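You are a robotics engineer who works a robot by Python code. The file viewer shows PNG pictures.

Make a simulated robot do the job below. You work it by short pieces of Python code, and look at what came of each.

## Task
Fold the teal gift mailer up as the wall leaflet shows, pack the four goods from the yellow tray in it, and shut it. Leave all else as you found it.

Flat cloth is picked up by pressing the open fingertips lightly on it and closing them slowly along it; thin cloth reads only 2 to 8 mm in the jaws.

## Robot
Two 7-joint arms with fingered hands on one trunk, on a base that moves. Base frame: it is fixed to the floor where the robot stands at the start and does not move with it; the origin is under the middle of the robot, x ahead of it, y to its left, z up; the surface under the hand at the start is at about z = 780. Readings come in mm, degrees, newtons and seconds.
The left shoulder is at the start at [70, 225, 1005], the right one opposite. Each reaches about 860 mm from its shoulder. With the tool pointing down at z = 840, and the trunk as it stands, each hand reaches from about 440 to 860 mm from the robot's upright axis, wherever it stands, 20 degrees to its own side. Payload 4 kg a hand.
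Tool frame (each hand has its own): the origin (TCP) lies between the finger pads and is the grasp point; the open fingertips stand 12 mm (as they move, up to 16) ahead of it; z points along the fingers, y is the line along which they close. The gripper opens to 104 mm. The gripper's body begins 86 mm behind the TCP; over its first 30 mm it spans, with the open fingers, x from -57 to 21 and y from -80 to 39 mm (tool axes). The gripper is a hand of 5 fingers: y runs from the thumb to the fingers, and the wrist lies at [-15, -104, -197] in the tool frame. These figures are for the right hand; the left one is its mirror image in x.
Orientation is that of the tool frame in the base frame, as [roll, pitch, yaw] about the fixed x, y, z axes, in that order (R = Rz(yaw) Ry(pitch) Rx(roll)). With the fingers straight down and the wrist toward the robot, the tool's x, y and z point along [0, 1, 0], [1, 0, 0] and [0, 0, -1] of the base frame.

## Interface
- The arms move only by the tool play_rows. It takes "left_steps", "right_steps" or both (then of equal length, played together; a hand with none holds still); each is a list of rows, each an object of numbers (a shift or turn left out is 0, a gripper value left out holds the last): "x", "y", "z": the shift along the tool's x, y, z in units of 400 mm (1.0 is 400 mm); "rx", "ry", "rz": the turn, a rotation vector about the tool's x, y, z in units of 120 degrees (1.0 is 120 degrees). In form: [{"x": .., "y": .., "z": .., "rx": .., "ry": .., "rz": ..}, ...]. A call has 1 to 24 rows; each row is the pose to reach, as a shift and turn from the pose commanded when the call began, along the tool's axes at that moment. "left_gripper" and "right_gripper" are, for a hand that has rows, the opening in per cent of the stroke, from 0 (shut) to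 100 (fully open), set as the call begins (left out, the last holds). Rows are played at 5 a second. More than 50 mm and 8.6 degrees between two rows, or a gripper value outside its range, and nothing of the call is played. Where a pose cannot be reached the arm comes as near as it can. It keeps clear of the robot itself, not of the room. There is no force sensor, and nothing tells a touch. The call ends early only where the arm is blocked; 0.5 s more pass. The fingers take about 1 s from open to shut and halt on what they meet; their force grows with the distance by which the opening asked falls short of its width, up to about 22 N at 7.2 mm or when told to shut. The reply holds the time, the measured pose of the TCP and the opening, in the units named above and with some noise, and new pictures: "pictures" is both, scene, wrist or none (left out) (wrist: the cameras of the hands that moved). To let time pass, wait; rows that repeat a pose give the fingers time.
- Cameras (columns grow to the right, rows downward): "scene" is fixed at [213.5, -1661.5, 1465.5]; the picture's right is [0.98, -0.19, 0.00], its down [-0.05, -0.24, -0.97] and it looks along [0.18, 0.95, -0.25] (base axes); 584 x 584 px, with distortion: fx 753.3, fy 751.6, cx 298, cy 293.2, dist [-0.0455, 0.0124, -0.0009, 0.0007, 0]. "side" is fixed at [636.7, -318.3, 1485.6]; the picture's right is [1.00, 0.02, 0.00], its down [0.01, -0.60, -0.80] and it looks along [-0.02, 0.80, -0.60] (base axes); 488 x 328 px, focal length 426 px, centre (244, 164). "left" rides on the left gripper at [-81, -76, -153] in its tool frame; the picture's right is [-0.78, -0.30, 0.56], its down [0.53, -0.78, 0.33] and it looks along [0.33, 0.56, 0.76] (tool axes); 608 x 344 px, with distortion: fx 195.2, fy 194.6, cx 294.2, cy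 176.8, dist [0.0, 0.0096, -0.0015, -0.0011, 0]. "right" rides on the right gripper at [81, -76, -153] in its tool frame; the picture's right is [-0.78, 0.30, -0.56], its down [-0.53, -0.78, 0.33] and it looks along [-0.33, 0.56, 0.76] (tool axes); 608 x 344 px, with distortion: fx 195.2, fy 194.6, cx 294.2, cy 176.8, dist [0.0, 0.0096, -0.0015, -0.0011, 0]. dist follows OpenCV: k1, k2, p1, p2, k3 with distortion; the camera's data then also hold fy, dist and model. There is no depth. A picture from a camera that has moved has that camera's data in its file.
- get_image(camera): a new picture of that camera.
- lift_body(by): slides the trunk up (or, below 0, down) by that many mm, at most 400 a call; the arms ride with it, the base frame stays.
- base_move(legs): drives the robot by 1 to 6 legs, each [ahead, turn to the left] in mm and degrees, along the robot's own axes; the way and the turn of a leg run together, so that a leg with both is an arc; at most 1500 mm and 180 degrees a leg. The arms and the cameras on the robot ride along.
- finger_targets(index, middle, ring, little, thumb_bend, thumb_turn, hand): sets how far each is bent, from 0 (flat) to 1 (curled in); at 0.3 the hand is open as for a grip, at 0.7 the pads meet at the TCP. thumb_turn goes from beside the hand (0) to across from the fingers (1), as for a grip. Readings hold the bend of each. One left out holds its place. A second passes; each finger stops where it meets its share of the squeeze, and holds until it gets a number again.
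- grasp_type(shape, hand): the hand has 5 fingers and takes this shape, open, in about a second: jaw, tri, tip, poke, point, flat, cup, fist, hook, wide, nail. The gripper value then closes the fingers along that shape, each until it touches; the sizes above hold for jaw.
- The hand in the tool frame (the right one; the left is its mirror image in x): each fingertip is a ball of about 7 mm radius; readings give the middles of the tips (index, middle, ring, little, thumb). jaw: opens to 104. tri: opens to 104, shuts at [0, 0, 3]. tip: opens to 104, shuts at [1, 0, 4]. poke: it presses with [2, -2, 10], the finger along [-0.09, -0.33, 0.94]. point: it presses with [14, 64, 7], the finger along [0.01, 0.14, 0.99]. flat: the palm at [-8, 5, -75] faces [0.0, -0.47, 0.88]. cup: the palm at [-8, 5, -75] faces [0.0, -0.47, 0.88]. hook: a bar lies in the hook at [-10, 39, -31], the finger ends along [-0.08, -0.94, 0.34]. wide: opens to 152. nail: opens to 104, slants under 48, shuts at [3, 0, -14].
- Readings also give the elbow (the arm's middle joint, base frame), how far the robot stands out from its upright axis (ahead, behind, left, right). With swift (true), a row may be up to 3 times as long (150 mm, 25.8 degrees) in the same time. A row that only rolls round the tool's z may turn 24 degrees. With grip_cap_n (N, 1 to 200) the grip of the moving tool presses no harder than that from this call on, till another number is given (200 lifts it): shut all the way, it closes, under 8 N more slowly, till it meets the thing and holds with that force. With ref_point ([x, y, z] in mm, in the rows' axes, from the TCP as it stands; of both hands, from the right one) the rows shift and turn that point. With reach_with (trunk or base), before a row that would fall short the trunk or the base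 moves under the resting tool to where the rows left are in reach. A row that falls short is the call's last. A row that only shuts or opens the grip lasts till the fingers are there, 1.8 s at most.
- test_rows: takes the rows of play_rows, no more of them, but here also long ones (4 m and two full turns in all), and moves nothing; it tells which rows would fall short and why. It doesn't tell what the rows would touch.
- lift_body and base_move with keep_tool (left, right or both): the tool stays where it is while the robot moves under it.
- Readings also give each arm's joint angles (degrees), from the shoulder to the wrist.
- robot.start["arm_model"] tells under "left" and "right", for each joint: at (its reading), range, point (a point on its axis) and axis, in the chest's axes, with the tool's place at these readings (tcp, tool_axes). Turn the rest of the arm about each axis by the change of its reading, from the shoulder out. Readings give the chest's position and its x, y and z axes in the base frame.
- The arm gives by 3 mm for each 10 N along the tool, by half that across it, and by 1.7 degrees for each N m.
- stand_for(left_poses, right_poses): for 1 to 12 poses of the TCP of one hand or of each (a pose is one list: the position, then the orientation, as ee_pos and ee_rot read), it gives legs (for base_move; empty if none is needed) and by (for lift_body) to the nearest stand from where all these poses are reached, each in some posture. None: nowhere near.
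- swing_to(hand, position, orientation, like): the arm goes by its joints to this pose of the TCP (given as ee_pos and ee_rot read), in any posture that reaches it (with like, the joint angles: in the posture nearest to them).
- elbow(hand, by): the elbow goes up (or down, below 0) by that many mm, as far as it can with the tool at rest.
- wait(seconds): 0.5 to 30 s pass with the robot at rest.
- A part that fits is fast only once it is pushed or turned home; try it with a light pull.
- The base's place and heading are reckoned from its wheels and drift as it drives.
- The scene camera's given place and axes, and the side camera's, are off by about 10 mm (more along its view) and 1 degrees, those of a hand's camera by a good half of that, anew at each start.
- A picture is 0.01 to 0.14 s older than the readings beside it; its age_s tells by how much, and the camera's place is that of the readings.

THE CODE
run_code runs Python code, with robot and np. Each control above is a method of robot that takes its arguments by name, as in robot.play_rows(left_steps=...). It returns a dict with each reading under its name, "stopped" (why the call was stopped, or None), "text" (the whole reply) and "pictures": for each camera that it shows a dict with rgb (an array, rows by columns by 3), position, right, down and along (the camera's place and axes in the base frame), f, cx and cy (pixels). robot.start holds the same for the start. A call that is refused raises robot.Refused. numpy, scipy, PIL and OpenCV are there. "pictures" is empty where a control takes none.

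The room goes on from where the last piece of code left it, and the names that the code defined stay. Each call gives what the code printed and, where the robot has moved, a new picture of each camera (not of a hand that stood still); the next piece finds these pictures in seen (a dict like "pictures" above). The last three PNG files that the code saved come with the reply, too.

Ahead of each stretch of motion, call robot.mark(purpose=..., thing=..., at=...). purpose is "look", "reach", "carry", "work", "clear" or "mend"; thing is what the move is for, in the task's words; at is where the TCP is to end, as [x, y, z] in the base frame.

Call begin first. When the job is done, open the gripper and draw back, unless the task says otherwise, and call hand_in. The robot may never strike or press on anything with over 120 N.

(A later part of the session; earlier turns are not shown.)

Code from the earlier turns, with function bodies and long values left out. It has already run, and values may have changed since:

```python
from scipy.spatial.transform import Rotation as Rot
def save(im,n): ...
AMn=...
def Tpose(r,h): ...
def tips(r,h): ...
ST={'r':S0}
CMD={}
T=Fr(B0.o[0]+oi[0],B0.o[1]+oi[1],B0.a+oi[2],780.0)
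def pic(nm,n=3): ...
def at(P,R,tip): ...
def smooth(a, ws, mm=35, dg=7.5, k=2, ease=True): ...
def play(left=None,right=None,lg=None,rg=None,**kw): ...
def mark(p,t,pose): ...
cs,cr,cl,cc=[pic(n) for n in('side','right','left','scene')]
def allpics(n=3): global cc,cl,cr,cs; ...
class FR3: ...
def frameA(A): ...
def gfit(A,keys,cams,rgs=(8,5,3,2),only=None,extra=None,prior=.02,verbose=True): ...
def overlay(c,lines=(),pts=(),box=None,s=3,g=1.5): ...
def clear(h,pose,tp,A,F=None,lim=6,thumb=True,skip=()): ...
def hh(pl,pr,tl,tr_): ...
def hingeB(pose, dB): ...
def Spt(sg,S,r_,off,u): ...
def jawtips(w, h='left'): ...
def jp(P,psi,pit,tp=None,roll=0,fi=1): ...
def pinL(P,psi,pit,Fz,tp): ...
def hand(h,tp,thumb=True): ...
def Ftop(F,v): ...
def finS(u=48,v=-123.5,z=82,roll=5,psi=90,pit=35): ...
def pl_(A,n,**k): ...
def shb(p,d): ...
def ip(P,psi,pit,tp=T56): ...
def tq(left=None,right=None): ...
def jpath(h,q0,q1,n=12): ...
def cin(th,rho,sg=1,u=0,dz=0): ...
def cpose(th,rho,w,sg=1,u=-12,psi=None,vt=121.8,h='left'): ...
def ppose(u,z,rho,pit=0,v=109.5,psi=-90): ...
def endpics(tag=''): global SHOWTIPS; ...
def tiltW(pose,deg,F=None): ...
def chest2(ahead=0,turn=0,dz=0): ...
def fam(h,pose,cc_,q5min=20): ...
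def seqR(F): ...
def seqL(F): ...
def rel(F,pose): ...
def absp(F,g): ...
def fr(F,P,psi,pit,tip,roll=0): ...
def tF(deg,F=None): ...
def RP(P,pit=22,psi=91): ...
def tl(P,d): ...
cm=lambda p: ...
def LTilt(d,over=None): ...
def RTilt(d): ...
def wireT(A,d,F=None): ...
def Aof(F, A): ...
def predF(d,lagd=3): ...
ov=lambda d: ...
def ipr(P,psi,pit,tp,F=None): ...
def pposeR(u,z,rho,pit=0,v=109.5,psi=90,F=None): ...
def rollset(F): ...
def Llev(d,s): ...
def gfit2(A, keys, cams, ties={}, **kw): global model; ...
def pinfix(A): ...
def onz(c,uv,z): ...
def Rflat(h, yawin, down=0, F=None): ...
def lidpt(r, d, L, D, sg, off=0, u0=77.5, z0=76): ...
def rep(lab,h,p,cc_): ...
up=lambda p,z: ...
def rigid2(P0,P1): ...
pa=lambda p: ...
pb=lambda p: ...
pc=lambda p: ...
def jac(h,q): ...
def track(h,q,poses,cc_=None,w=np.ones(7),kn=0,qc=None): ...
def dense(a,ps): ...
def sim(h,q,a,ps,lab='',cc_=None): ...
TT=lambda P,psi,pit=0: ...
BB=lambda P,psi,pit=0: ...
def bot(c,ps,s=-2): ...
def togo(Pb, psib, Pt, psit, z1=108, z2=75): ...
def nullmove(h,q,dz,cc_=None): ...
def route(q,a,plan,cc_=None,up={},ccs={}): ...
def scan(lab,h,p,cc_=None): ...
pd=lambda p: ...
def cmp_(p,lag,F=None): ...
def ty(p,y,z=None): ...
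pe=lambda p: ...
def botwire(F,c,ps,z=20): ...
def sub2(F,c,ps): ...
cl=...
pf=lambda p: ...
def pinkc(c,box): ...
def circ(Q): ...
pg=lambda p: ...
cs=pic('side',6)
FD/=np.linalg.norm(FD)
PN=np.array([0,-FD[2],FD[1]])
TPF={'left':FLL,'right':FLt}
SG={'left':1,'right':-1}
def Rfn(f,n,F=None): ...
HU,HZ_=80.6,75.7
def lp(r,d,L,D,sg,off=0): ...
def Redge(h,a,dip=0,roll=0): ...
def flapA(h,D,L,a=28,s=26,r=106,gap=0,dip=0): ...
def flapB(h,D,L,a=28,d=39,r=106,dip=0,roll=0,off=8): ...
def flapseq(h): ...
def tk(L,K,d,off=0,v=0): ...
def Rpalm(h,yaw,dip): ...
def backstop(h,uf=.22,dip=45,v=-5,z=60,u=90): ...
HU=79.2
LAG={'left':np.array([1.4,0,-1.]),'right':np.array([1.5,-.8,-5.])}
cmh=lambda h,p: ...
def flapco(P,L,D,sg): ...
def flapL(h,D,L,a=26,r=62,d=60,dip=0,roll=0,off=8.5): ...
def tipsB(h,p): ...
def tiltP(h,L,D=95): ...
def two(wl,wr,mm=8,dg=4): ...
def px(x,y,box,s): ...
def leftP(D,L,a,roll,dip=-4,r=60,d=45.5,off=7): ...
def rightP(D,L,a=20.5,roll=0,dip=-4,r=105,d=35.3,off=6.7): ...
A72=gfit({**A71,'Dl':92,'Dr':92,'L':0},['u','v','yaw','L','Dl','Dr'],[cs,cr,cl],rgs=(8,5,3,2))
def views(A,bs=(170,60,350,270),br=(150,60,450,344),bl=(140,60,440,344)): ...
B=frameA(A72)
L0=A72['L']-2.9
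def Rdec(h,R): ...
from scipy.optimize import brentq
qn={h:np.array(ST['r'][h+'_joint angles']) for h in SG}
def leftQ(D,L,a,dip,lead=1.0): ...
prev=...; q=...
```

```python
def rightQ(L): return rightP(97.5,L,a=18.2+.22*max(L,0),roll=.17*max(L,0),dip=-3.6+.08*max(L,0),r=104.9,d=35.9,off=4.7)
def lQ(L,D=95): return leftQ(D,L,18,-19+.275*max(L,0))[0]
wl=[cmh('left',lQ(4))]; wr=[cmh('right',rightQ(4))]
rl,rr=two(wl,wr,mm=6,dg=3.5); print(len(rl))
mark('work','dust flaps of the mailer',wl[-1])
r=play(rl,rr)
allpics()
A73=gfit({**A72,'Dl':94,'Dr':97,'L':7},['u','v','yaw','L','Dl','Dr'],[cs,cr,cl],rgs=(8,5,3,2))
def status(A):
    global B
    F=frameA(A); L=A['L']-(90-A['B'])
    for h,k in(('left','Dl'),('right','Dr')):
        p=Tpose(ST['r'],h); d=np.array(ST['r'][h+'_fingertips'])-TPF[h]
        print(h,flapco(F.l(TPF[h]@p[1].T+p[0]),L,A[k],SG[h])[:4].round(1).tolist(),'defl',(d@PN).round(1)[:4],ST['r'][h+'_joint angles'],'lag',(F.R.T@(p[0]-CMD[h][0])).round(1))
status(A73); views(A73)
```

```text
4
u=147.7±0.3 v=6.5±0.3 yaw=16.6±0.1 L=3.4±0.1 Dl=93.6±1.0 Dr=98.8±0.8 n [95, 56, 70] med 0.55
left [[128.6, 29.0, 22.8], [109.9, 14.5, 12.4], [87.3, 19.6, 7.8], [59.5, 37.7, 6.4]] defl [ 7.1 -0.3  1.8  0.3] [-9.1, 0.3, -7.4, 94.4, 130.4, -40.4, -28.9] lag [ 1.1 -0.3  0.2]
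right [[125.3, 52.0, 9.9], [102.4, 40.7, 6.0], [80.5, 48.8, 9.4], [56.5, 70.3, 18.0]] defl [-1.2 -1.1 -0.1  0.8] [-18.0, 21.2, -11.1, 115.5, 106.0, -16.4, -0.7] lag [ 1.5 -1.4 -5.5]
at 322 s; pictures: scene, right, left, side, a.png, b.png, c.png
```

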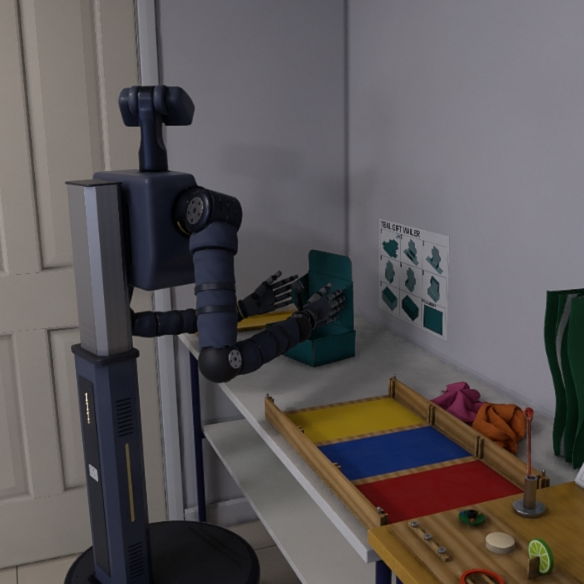

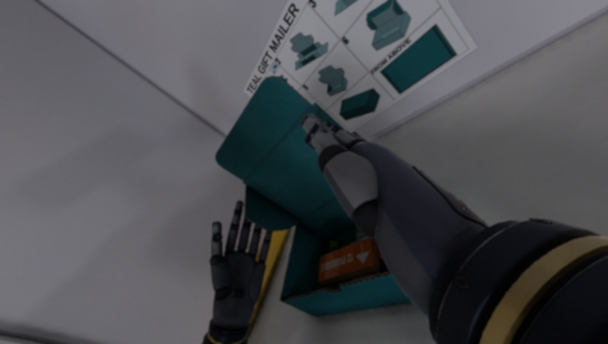

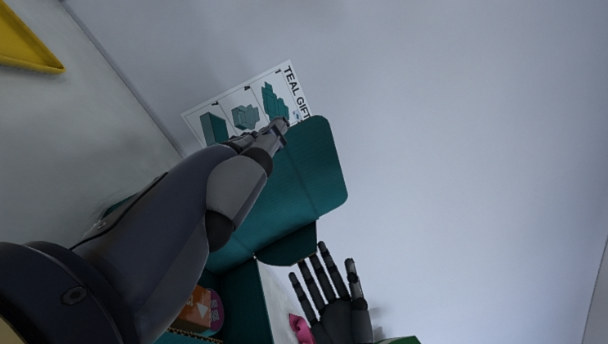

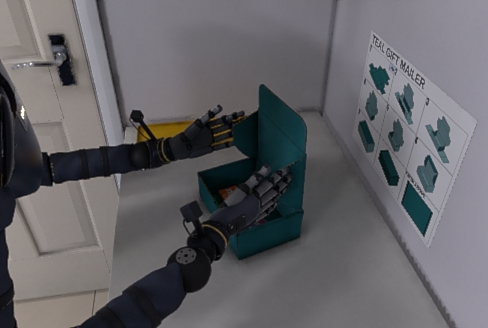

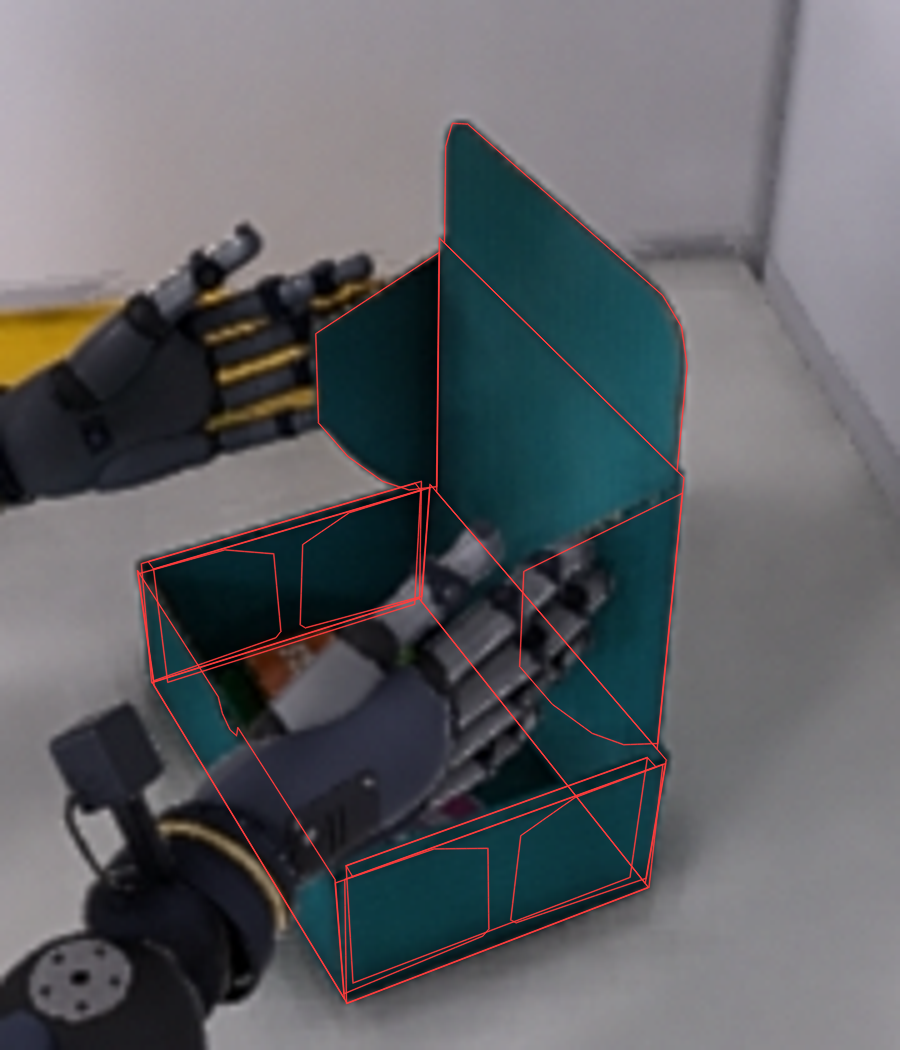

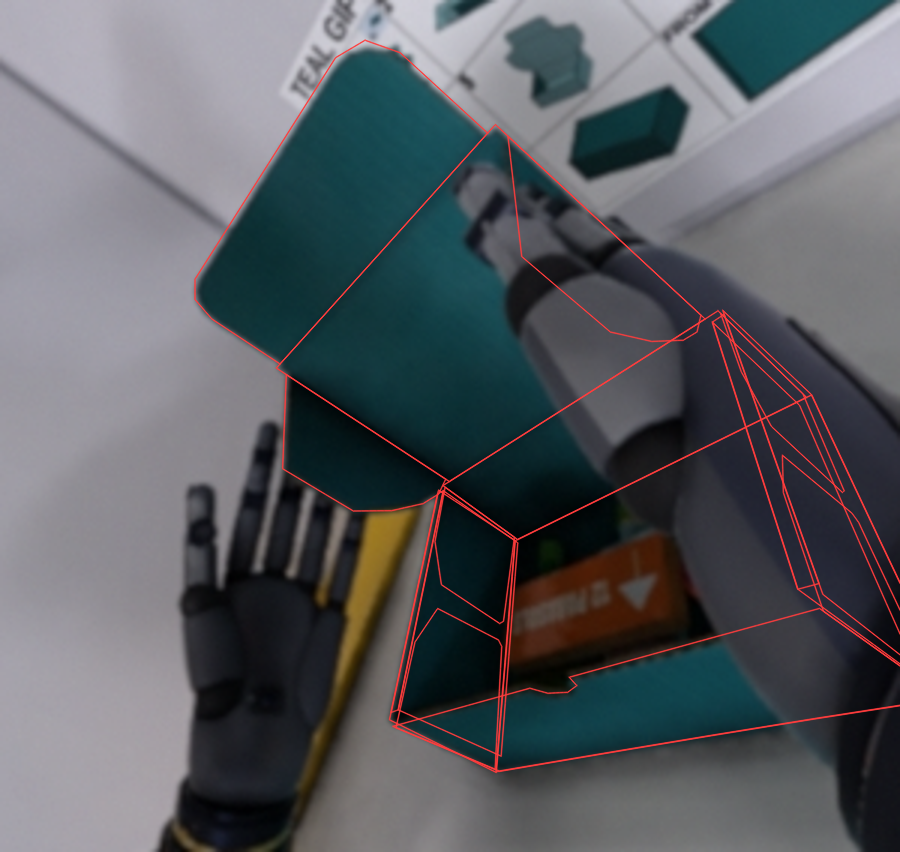

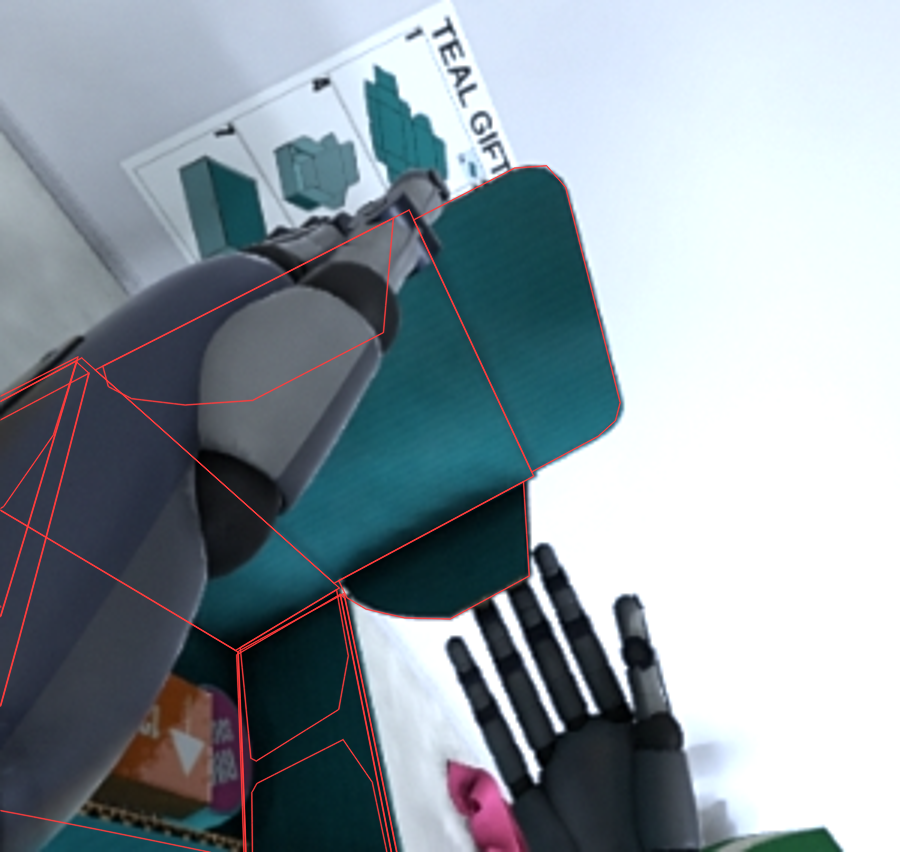

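```python
B=frameA(A73)
for h in SG:
    p=Tpose(ST['r'],h); LAG[h]=p[0]-CMD[h][0]; print(Rdec(h,p[1]))
def leftQ(D,L,a,dip,r,d,lead=1.4,off=6.4):
    g=lambda ro: (lambda o:o[2,2]-o[3,2]-lead)(flapco(tipsB('left',leftP(D,L,a,ro,dip=dip,r=r,d=d,off=off)),L,D,1))
    return leftP(D,L,a,brentq(g,-40,10),dip=dip,r=r,d=d,off=off)
def lQ(L): return leftQ(94.5,L,18,-18+.25*L,r=59.5-.08*L,d=37.7-.03*L)
def rQ(L): return rightP(98.8,L,a=19+.2*L,roll=.5+.17*L,dip=-3.3+.08*L,r=102.4-.08*L,d=40.7-.08*L,off=6.0)
Ls=(8,16,24)
wl=[cmh('left',lQ(L)) for L in Ls]; wr=[cmh('right',rQ(L)) for L in Ls]
print(B.R.T@(cmh('left',lQ(.5))[0]-CMD['left'][0]),B.R.T@(cmh('right',rQ(.5))[0]-CMD['right'][0]))
rl,rr=two(wl,wr,mm=8,dg=3.5); print(len(rl))
mark('work','lid of the mailer',wl[-1])
r=play(rl,rr)
allpics()
A74=gfit({**A73,'L':24},['u','v','yaw','L','Dl','Dr'],[cs,cr,cl],rgs=(10,8,5,3,2))
status(A74); views(A74,(150,70,330,280))
```

```text
(np.float64(17.9), np.float64(-18.0), np.float64(-14.0))
(np.float64(18.7), np.float64(-2.9), np.float64(0.6))
[0.21919738 0.01625406 0.89944952] [-0.67871008 -1.55826255 -0.32936336]
9
u=143.8±0.3 v=-18.7±0.4 yaw=15.2±0.2 L=27.5±0.2 Dl=21.9±1.2 Dr=142.5±1.0 n [64, 28, 26] med 0.38
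left [[107.5, 41.3, 28.8], [84.3, 30.2, 28.0], [67.8, 30.2, 11.1], [53.7, 37.4, -18.1]] defl [ 7.1 -0.3 -0.7 -0.6] [-12.2, 2.6, -9.0, 97.1, 130.5, -36.5, -21.3] lag [ 0.5  0.6 -1.4]
right [[120.8, 33.1, 7.1], [95.1, 34.1, 5.1], [78.7, 40.3, 20.9], [66.3, 50.6, 50.0]] defl [-1.2  0.3 -0.1  0.8] [-23.5, 21.2, -6.7, 115.1, 109.6, -25.5, -8.3] lag [ 3.4 -0.5 -4.7]
at 325 s; pictures: scene, right, left, side, a.png, b.png, c.png
```

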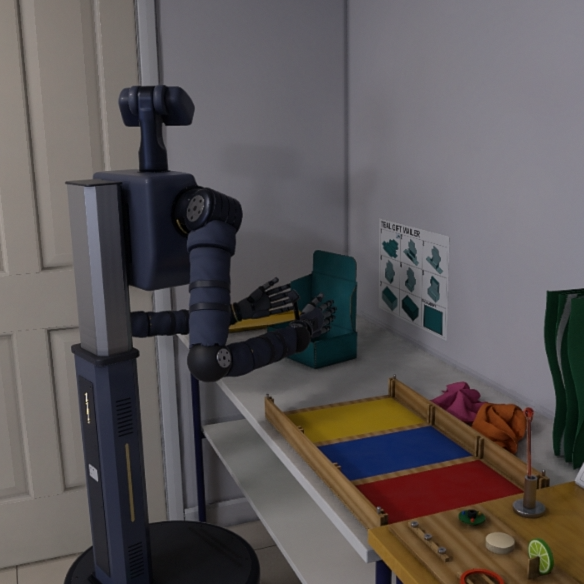

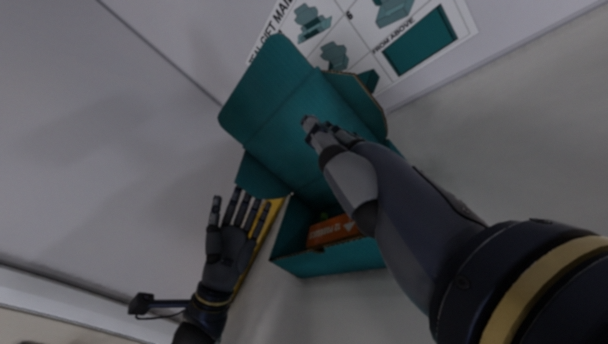

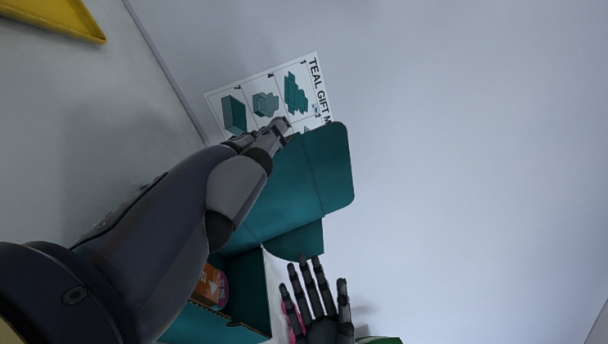

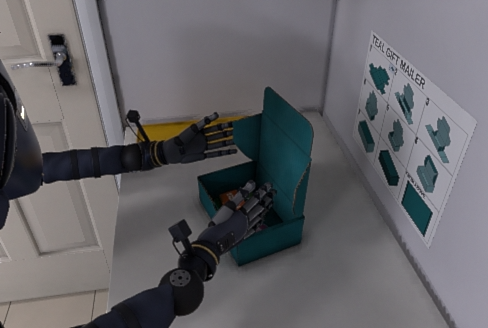

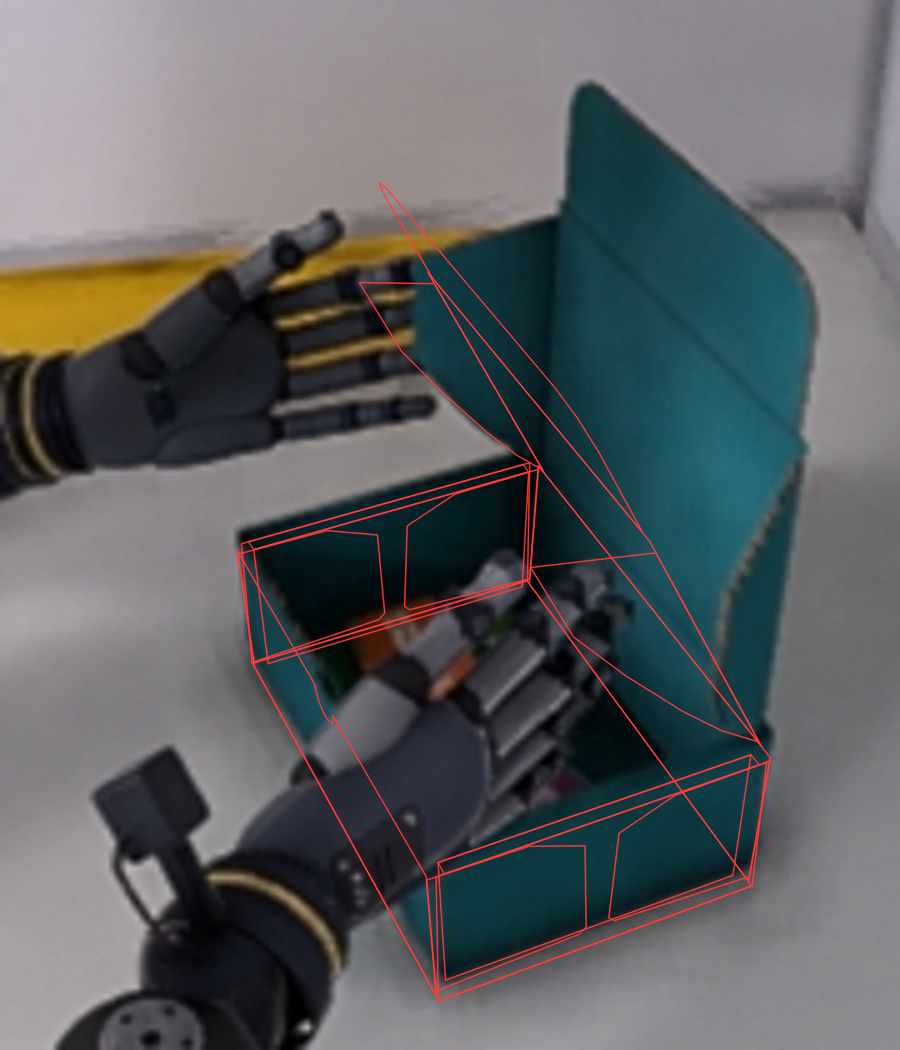

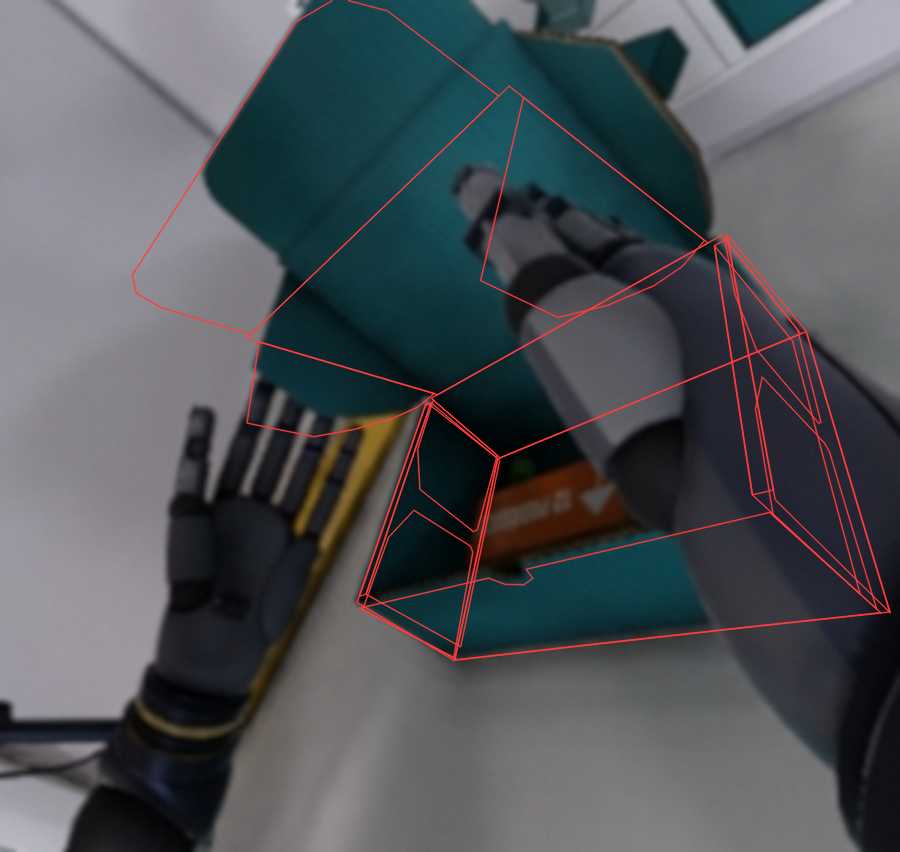

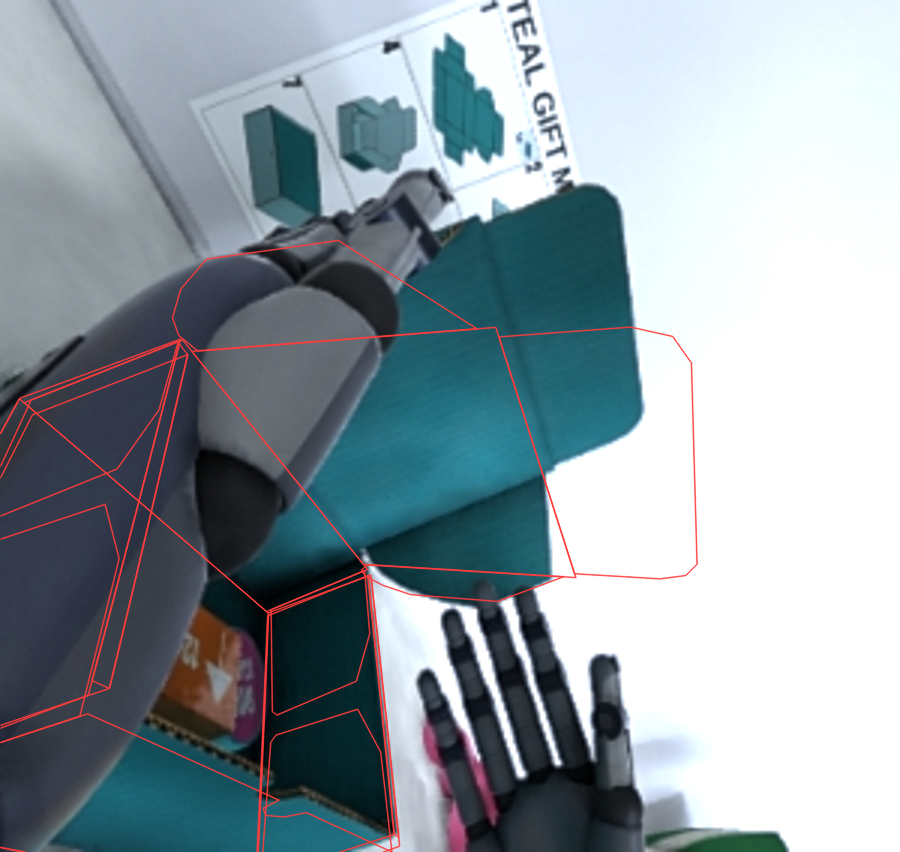

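```python
for u,v,yaw,L in [(146,-12,16,0),(148,-8,16,2),(144,-18,15,-2)]:
    A=gfit({**A73,'u':u,'v':v,'yaw':yaw,'L':L,'Dl':62,'Dr':58},['u','v','yaw','L','Dl','Dr'],[cs,cr,cl],rgs=(10,8,5,3,2))
A74=A; status(A74); views(A74,(170,60,350,280),(150,20,450,320),(140,60,440,344))
```

```text
u=146.0±0.2 v=-9.7±0.2 yaw=15.8±0.1 L=0.1±0.1 Dl=66.2±1.9 Dr=56.1±0.3 n [110, 76, 76] med 0.46
u=146.0±0.2 v=-9.7±0.2 yaw=15.8±0.1 L=0.1±0.1 Dl=66.1±1.9 Dr=56.1±0.3 n [110, 76, 76] med 0.47
u=145.8±0.3 v=-9.8±0.2 yaw=15.8±0.1 L=0.1±0.1 Dl=65.6±1.7 Dr=56.2±0.3 n [110, 76, 76] med 0.47
left [[100.5, 55.1, 19.6], [81.4, 38.2, 15.4], [59.6, 41.5, 7.1], [33.3, 58.1, -4.8]] defl [ 7.1 -0.3 -0.7 -0.6] [-12.2, 2.6, -9.0, 97.1, 130.5, -36.5, -21.3] lag [ 0.5  0.6 -1.4]
right [[95.1, 61.9, -58.3], [72.7, 50.3, -52.7], [50.6, 58.7, -52.8], [26.1, 80.8, -56.5]] defl [-1.2  0.3 -0.1  0.8] [-23.5, 21.2, -6.7, 115.1, 109.6, -25.5, -8.3] lag [ 3.4 -0.5 -4.7]
at 325 s; pictures: a.png, b.png, c.png
```

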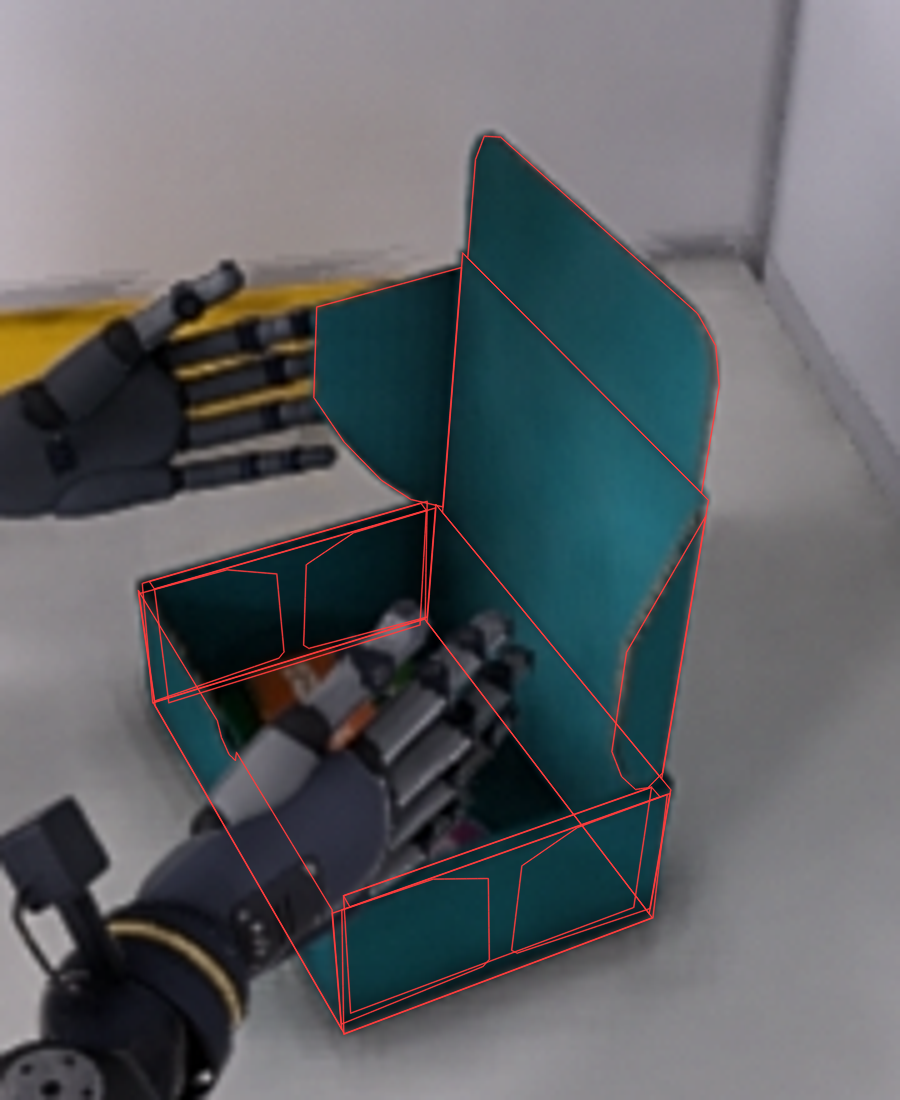

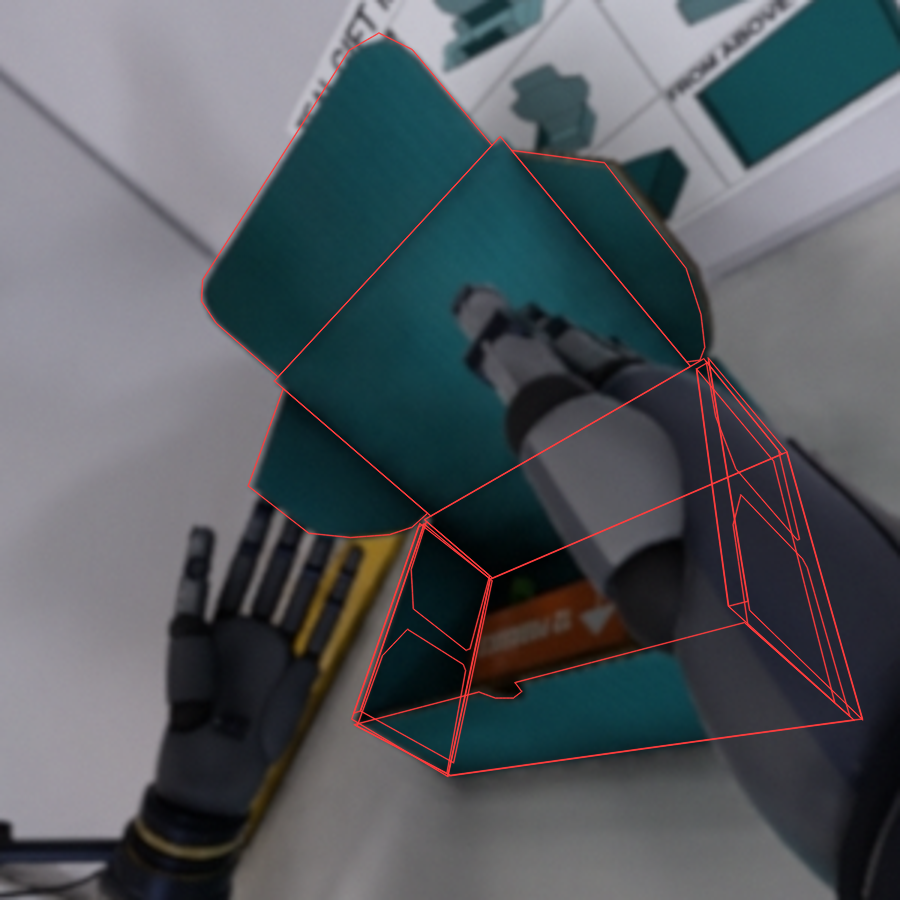

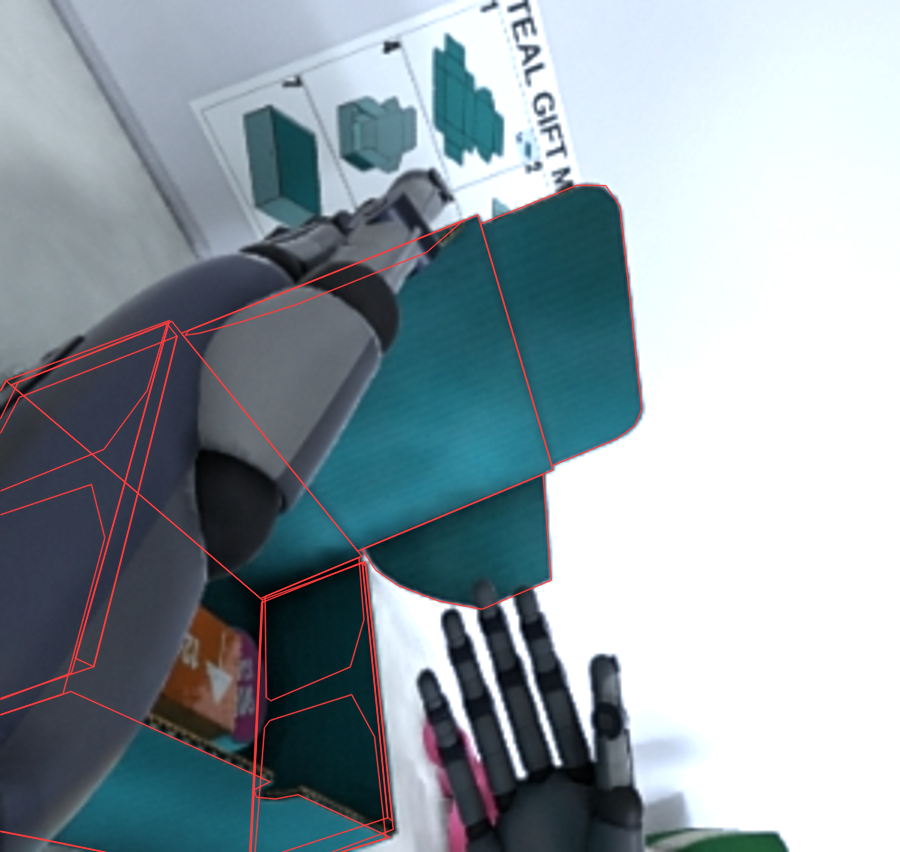

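```python
B=frameA(A74)
A74b=gfit(A74,['u','v','yaw','B','L','K','Dl','Dr','F'],[cs,cr,cl],rgs=(3,2,2))
cr8,cl8,cs8=pic('right',12),pic('left',12),pic('side',12)
save(overlay(cr8,[],[],(355,105,425,175),13,2.5),'a.png')
save(overlay(cl8,[],[],(235,215,295,275),15,2.0),'b.png')
save(overlay(cs8,[],[],(275,190,325,240),18,2.2),'c.png')
```

```text
u=146.0±0.3 v=-9.7±0.2 yaw=15.8±0.1 B=87.0±0.6 L=0.5±1.0 K=-0.9±0.9 Dl=65.7±2.0 Dr=56.0±0.4 F=88.6±0.3 n [106, 77, 76] med 0.45
at 325 s; pictures: a.png, b.png, c.png
```

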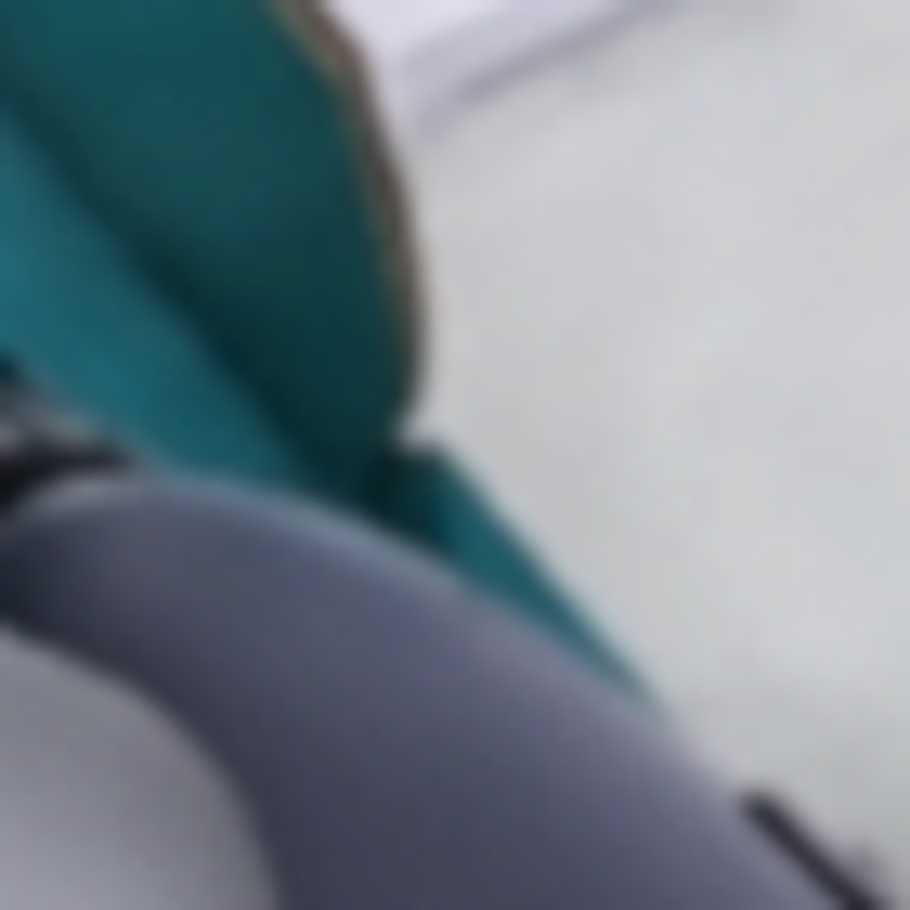

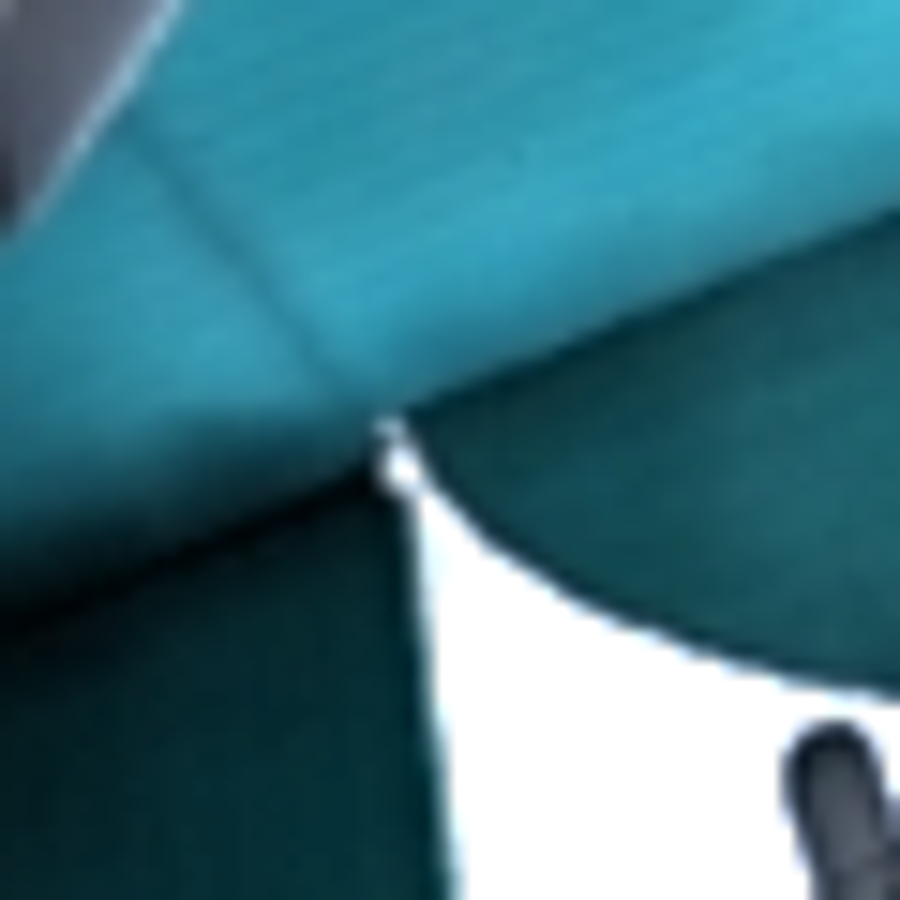

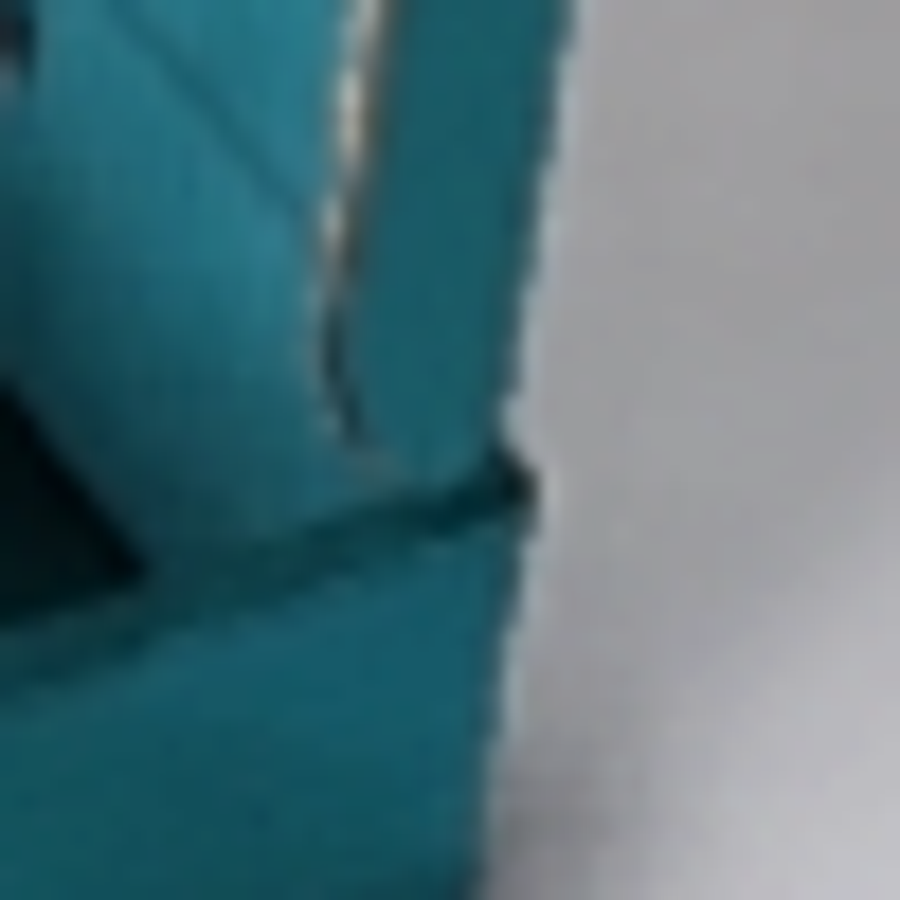

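```python
print(jawtips(104,'left'),jawtips(45,'left'),FD,PN)
qn={h:np.array(ST['r'][h+'_joint angles']) for h in SG}
def Rside(h,a,rho):
    R=Redge(h,a)[0]; return Rot.from_rotvec(-np.radians(rho)*B.R[:,1]).as_matrix()@R
def lidP(r,n,v,L): 
    L=np.radians(L); return np.array([HU-r*np.sin(L)+n*np.cos(L),v,HZ_+r*np.cos(L)+n*np.sin(L)])
def lidco(P,L):
    L=np.radians(L); x=P[...,0]-HU; z=P[...,2]-HZ_; return np.stack([-x*np.sin(L)+z*np.cos(L),x*np.cos(L)+z*np.sin(L),P[...,1]],-1)
def jawP(h,L,rho,w,v,r=103,n=-38,a=36): return at(B.w(lidP(r,n,SG[h]*v,L)),Rside(h,a,rho),jawtips(w,h)[4])
for h in SG:
    q=qn[h]; prev=CMD[h]
    for lab,L,rho,w,v,n in[('pre',-3,10,45,165,-38),('in',-3,10,45,96,-38),('L15',15,18,36,96,-38),('L30',30,24,36,96,-37),('L48',48,32,36,96,-35)]:
        p=jawP(h,L,rho,w,v,n=n); q=sim(h,q,prev,[p],h[0]+lab); prev=p; tp=jawtips(w,h)
        print('    ',lidco(B.l(tp@p[1].T+p[0]),L).round().tolist(),clear(h,p,tp,{**A74,'L':L+2.9,'K':55,'Dl':52 if v>150 else 112,'Dr':56 if v>150 else 112},lim=10))
```

```text
[[ -6.  59.   3.]
 [ 11.  59.   4.]
 [ 28.  60.   0.]
 [ 43.  57. -19.]
 [  0. -60.   2.]] [[ -6.      29.5      4.    ]
 [ 11.      29.5      4.    ]
 [ 27.      29.5625   0.    ]
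 [ 42.      31.5625 -12.    ]
 [  0.     -29.5625   3.    ]] [0.         0.82017061 0.57211901] [ 0.         -0.57211901  0.82017061]
lpre       q [ 20  21 -15  73 124 -51 -15] mg 28(j2) |q6|min 36 err 0.0 elb [-275.  265.  180.] vmax 265 zmin 137 clr [104  71]
     [[122.0, 18.0, 163.0], [106.0, 22.0, 163.0], [90.0, 26.0, 167.0], [76.0, 31.0, 179.0], [103.0, -38.0, 165.0]] []
lin        q [ 20  16 -19  76 119 -44 -14] mg 39(j2) |q6|min 44 err 0.0 elb [-264.  238.  171.] vmax 261 zmin 171 clr [108  82]
     [[122.0, 18.0, 94.0], [106.0, 22.0, 94.0], [90.0, 26.0, 98.0], [76.0, 31.0, 110.0], [103.0, -38.0, 96.0]] ['Dl:t10 -1']
lL15       q [ 13  14 -15  78 122 -48 -27] mg 37(j2) |q6|min 45 err 0.0 elb [-291.  217.  156.] vmax 233 zmin 156 clr [139 139]
     [[112.0, 12.0, 94.0], [95.0, 13.0, 94.0], [79.0, 14.0, 98.0], [64.0, 17.0, 110.0], [103.0, -38.0, 96.0]] ['L:i8 4', 'Dl:t10 -0']
lL30       q [ 10  12 -12  77 125 -54 -37] mg 35(j2) |q6|min 50 err 0.0 elb [-301.  200.  149.] vmax 211 zmin 149 clr [162 147]
     [[104.0, 14.0, 94.0], [87.0, 12.0, 94.0], [71.0, 10.0, 98.0], [56.0, 11.0, 110.0], [103.0, -37.0, 96.0]] ['L:r8 3', 'Dl:t10 -1']
lL48       q [  9   9  -9  71 128 -62 -50] mg 32(j2) |q6|min 57 err 0.0 elb [-301.  183.  145.] vmax 194 zmin 145 clr [179 151]
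     [[95.0, 15.0, 94.0], [79.0, 10.0, 94.0], [63.0, 6.0, 98.0], [48.0, 4.0, 110.0], [103.0, -35.0, 96.0]] ['L:r8 -1', 'Dl:t10 -2']
rpre       q [ 14  27  -1  73 125 -59 -14] mg 29(j4) |q6|min 26 err 0.0 elb [ -78. -425.  184.] vmax -425 zmin 166
     [[122.0, 18.0, -163.0], [106.0, 22.0, -163.0], [90.0, 26.0, -167.0], [76.0, 31.0, -179.0], [103.0, -38.0, -165.0]] []
rin        q [ 13  23  -6  79 121 -51 -13] mg 40(j5) |q6|min 51 err 0.0 elb [ -87. -400.  171.] vmax -400 zmin 171
     [[122.0, 18.0, -94.0], [106.0, 22.0, -94.0], [90.0, 26.0, -98.0], [76.0, 31.0, -110.0], [103.0, -38.0, -96.0]] ['Dr:t10 -1']
rL15       q [  7  19  -2  81 124 -55 -25] mg 40(j5) |q6|min 52 err 0.0 elb [-119. -395.  158.] vmax -395 zmin 158
     [[112.0, 12.0, -94.0], [95.0, 13.0, -94.0], [79.0, 14.0, -98.0], [64.0, 17.0, -110.0], [103.0, -38.0, -96.0]] ['L:i8 4', 'Dr:t10 -0']
rL30       q [  5  17   1  79 126 -61 -35] mg 38(j5) |q6|min 57 err 0.0 elb [-136. -386.  151.] vmax -386 zmin 151
     [[104.0, 14.0, -94.0], [87.0, 12.0, -94.0], [71.0, 10.0, -98.0], [56.0, 11.0, -110.0], [103.0, -37.0, -96.0]] ['L:r8 3', 'Dr:t10 -1']
rL48       q [  4  14   3  73 129 -69 -47] mg 35(j5) |q6|min 63 err 0.0 elb [-142. -371.  147.] vmax -371 zmin 147
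     [[95.0, 15.0, -94.0], [79.0, 10.0, -94.0], [63.0, 6.0, -98.0], [48.0, 4.0, -110.0], [103.0, -35.0, -96.0]] ['L:r8 -1', 'Dr:t10 -2']
at 325 s; pictures: none, as the robot has not moved
```

```python
L0=-2.8; JLt=jawtips(104,'left')
A74['K']=-0.5
bk=at(B.w(lidP(110,-9.5,0,L0)),Rpalm('right',25,-8),TPF['right'][1])
cur={h:Tpose(ST['r'],h) for h in SG}
for h in SG: LAG[h]=cur[h][0]-CMD[h][0]; print(h,Rdec(h,cur[h][1]),tipsB(h,cur[h]).round().tolist())
w1=at(B.w([18,-66,178]),Redge('right',24,-4,40)[0],TPF['right'][1])
w2=at(B.w([48,-18,186]),Rpalm('right',25,-8),TPF['right'][1])
WR=[w1,w2,bk]
Rk=Rpalm('left',20,15)
def hookP(K,off=8.5,d=48,v=8): return at(B.w(tk(L0,K,d,off,v)),Rk,JLt[0])
l1=at(B.w([12,160,205]),Redge('left',20,-6,8)[0],TPF['left'][1])
l2=at(B.w([62,95,312]),Redge('left',20,8,62)[0],TPF['left'][1])
hk=hookP(0,off=21)
WL=[l1,l2,hk]
pr_=smooth(cur['right'],WR,mm=30,dg=7.5); pl_=smooth(cur['left'],WL,mm=30,dg=7.5); print(len(pr_),len(pl_))
Ac={**A74,'Dl':55}
n=max(len(pr_),len(pl_)); pr2=pr_+[pr_[-1]]*(n-len(pr_)); pl2=pl_+[pl_[-1]]*(n-len(pl_))
for a,b in zip(pl2,pr2): print(clear('left',a,TPF['left'],Ac,lim=14),clear('right',b,TPF['right'],Ac,lim=14),round(hh(a,b,TPF['left'],TPF['right'])))
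ql=sim('left',qn['left'],cur['left'],pl_,'L'); qr=sim('right',qn['right'],cur['right'],pr_,'R')
print('jaw',clear('left',hk,JLt,Ac,lim=14),hh(hk,bk,JLt,TPF['right']))
prev=hk
for K in(5,15,30,50,70,90,110):
    p=hookP(K); ql=sim('left',ql,prev,[p],f'K{K}'); prev=p
    print('   ',clear('left',p,JLt,{**Ac,'K':K},lim=8),clear('right',bk,TPF['right'],{**Ac,'K':K},lim=8),round(hh(p,bk,JLt,TPF['right'])))
```

```text
left (np.float64(17.2), np.float64(-12.0), np.float64(-19.9)) [[42.0, 144.0, 178.0], [55.0, 133.0, 158.0], [47.0, 127.0, 137.0], [26.0, 123.0, 112.0], [-5.0, 164.0, 196.0]]
right (np.float64(24.8), np.float64(-1.2), np.float64(4.5)) [[0.0, -89.0, 175.0], [12.0, -87.0, 152.0], [4.0, -92.0, 130.0], [-18.0, -101.0, 107.0], [-45.0, -103.0, 202.0]]
14 17
['Dl:r7 -8'] [] 206
['Dl:r8 -5'] [] 213
['Dl:m8 4'] [] 215
['Dl:m8 14'] [] 212
[] [] 205
[] [] 194
[] [] 183
[] [] 172
[] [] 162
[] [] 154
[] [] 149
[] [] 146
[] ['L:r8 12'] 135
['K:r8 11'] ['L:r8 0'] 126
[] ['L:r8 0'] 119
[] ['L:r8 0'] 115
[] ['L:r8 0'] 111
L          q [ 144  -23 -147  119  164   39   11] mg 0(j3) |q6|min 3 err 184.0 elb [-129.   48.  697.] vmax 422 zmin 139 clr [ -9 -14]
R          q [-11   4 -14 112  21 -22 -19] mg 24(j4) |q6|min 14 err 0.0 elb [-245. -343.  138.] vmax -343 zmin 138
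jaw ['K:i5 1'] 48.95697417895094
K5         q [ 147  -23 -147  122  164   40   14] mg 0(j2) |q6|min 39 err 179.2 elb [-140.   42.  705.] vmax 43 zmin 702 clr [442 345]
    ['K:i6 -7'] ['L:r8 0'] 51
K15        q [ 148  -23 -147  123  164   41   14] mg 0(j2) |q6|min 41 err 167.6 elb [-144.   41.  708.] vmax 41 zmin 708 clr [439 350]
    ['K:i6 -4'] ['L:r8 0'] 54
K30        q [ 148  -23 -147  125  164   43   15] mg 0(j2) |q6|min 42 err 164.0 elb [-147.   39.  711.] vmax 40 zmin 710 clr [433 352]
    ['K:i8 1'] ['L:r8 0'] 57
K50        q [ 148  -23 -147  127  164   46   14] mg 0(j2) |q6|min 44 err 157.7 elb [-147.   40.  710.] vmax 40 zmin 710 clr [425 356]
    ['K:i8 1'] ['L:r8 0'] 60
K70        q [ 146  -23 -147  129  164   49   11] mg 0(j2) |q6|min 48 err 155.1 elb [-139.   42.  704.] vmax 42 zmin 704 clr [417 359]
    ['K:i8 1'] ['L:r8 0'] 49
K90        q [ 143  -23 -147  130  164   53    8] mg 0(j2) |q6|min 51 err 160.9 elb [-124.   47.  692.] vmax 47 zmin 692 clr [411 361]
    ['K:m8 -0'] ['L:r8 0'] 33
K110       q [ 138  -23 -147  130  164   56    4] mg 0(j2) |q6|min 55 err 171.5 elb [-107.   53.  676.] vmax 53 zmin 676 clr [406 355]
    ['K:m8 -3'] ['L:r8 0', 'K:m3 8'] 16
at 325 s; pictures: none, as the robot has not moved
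```

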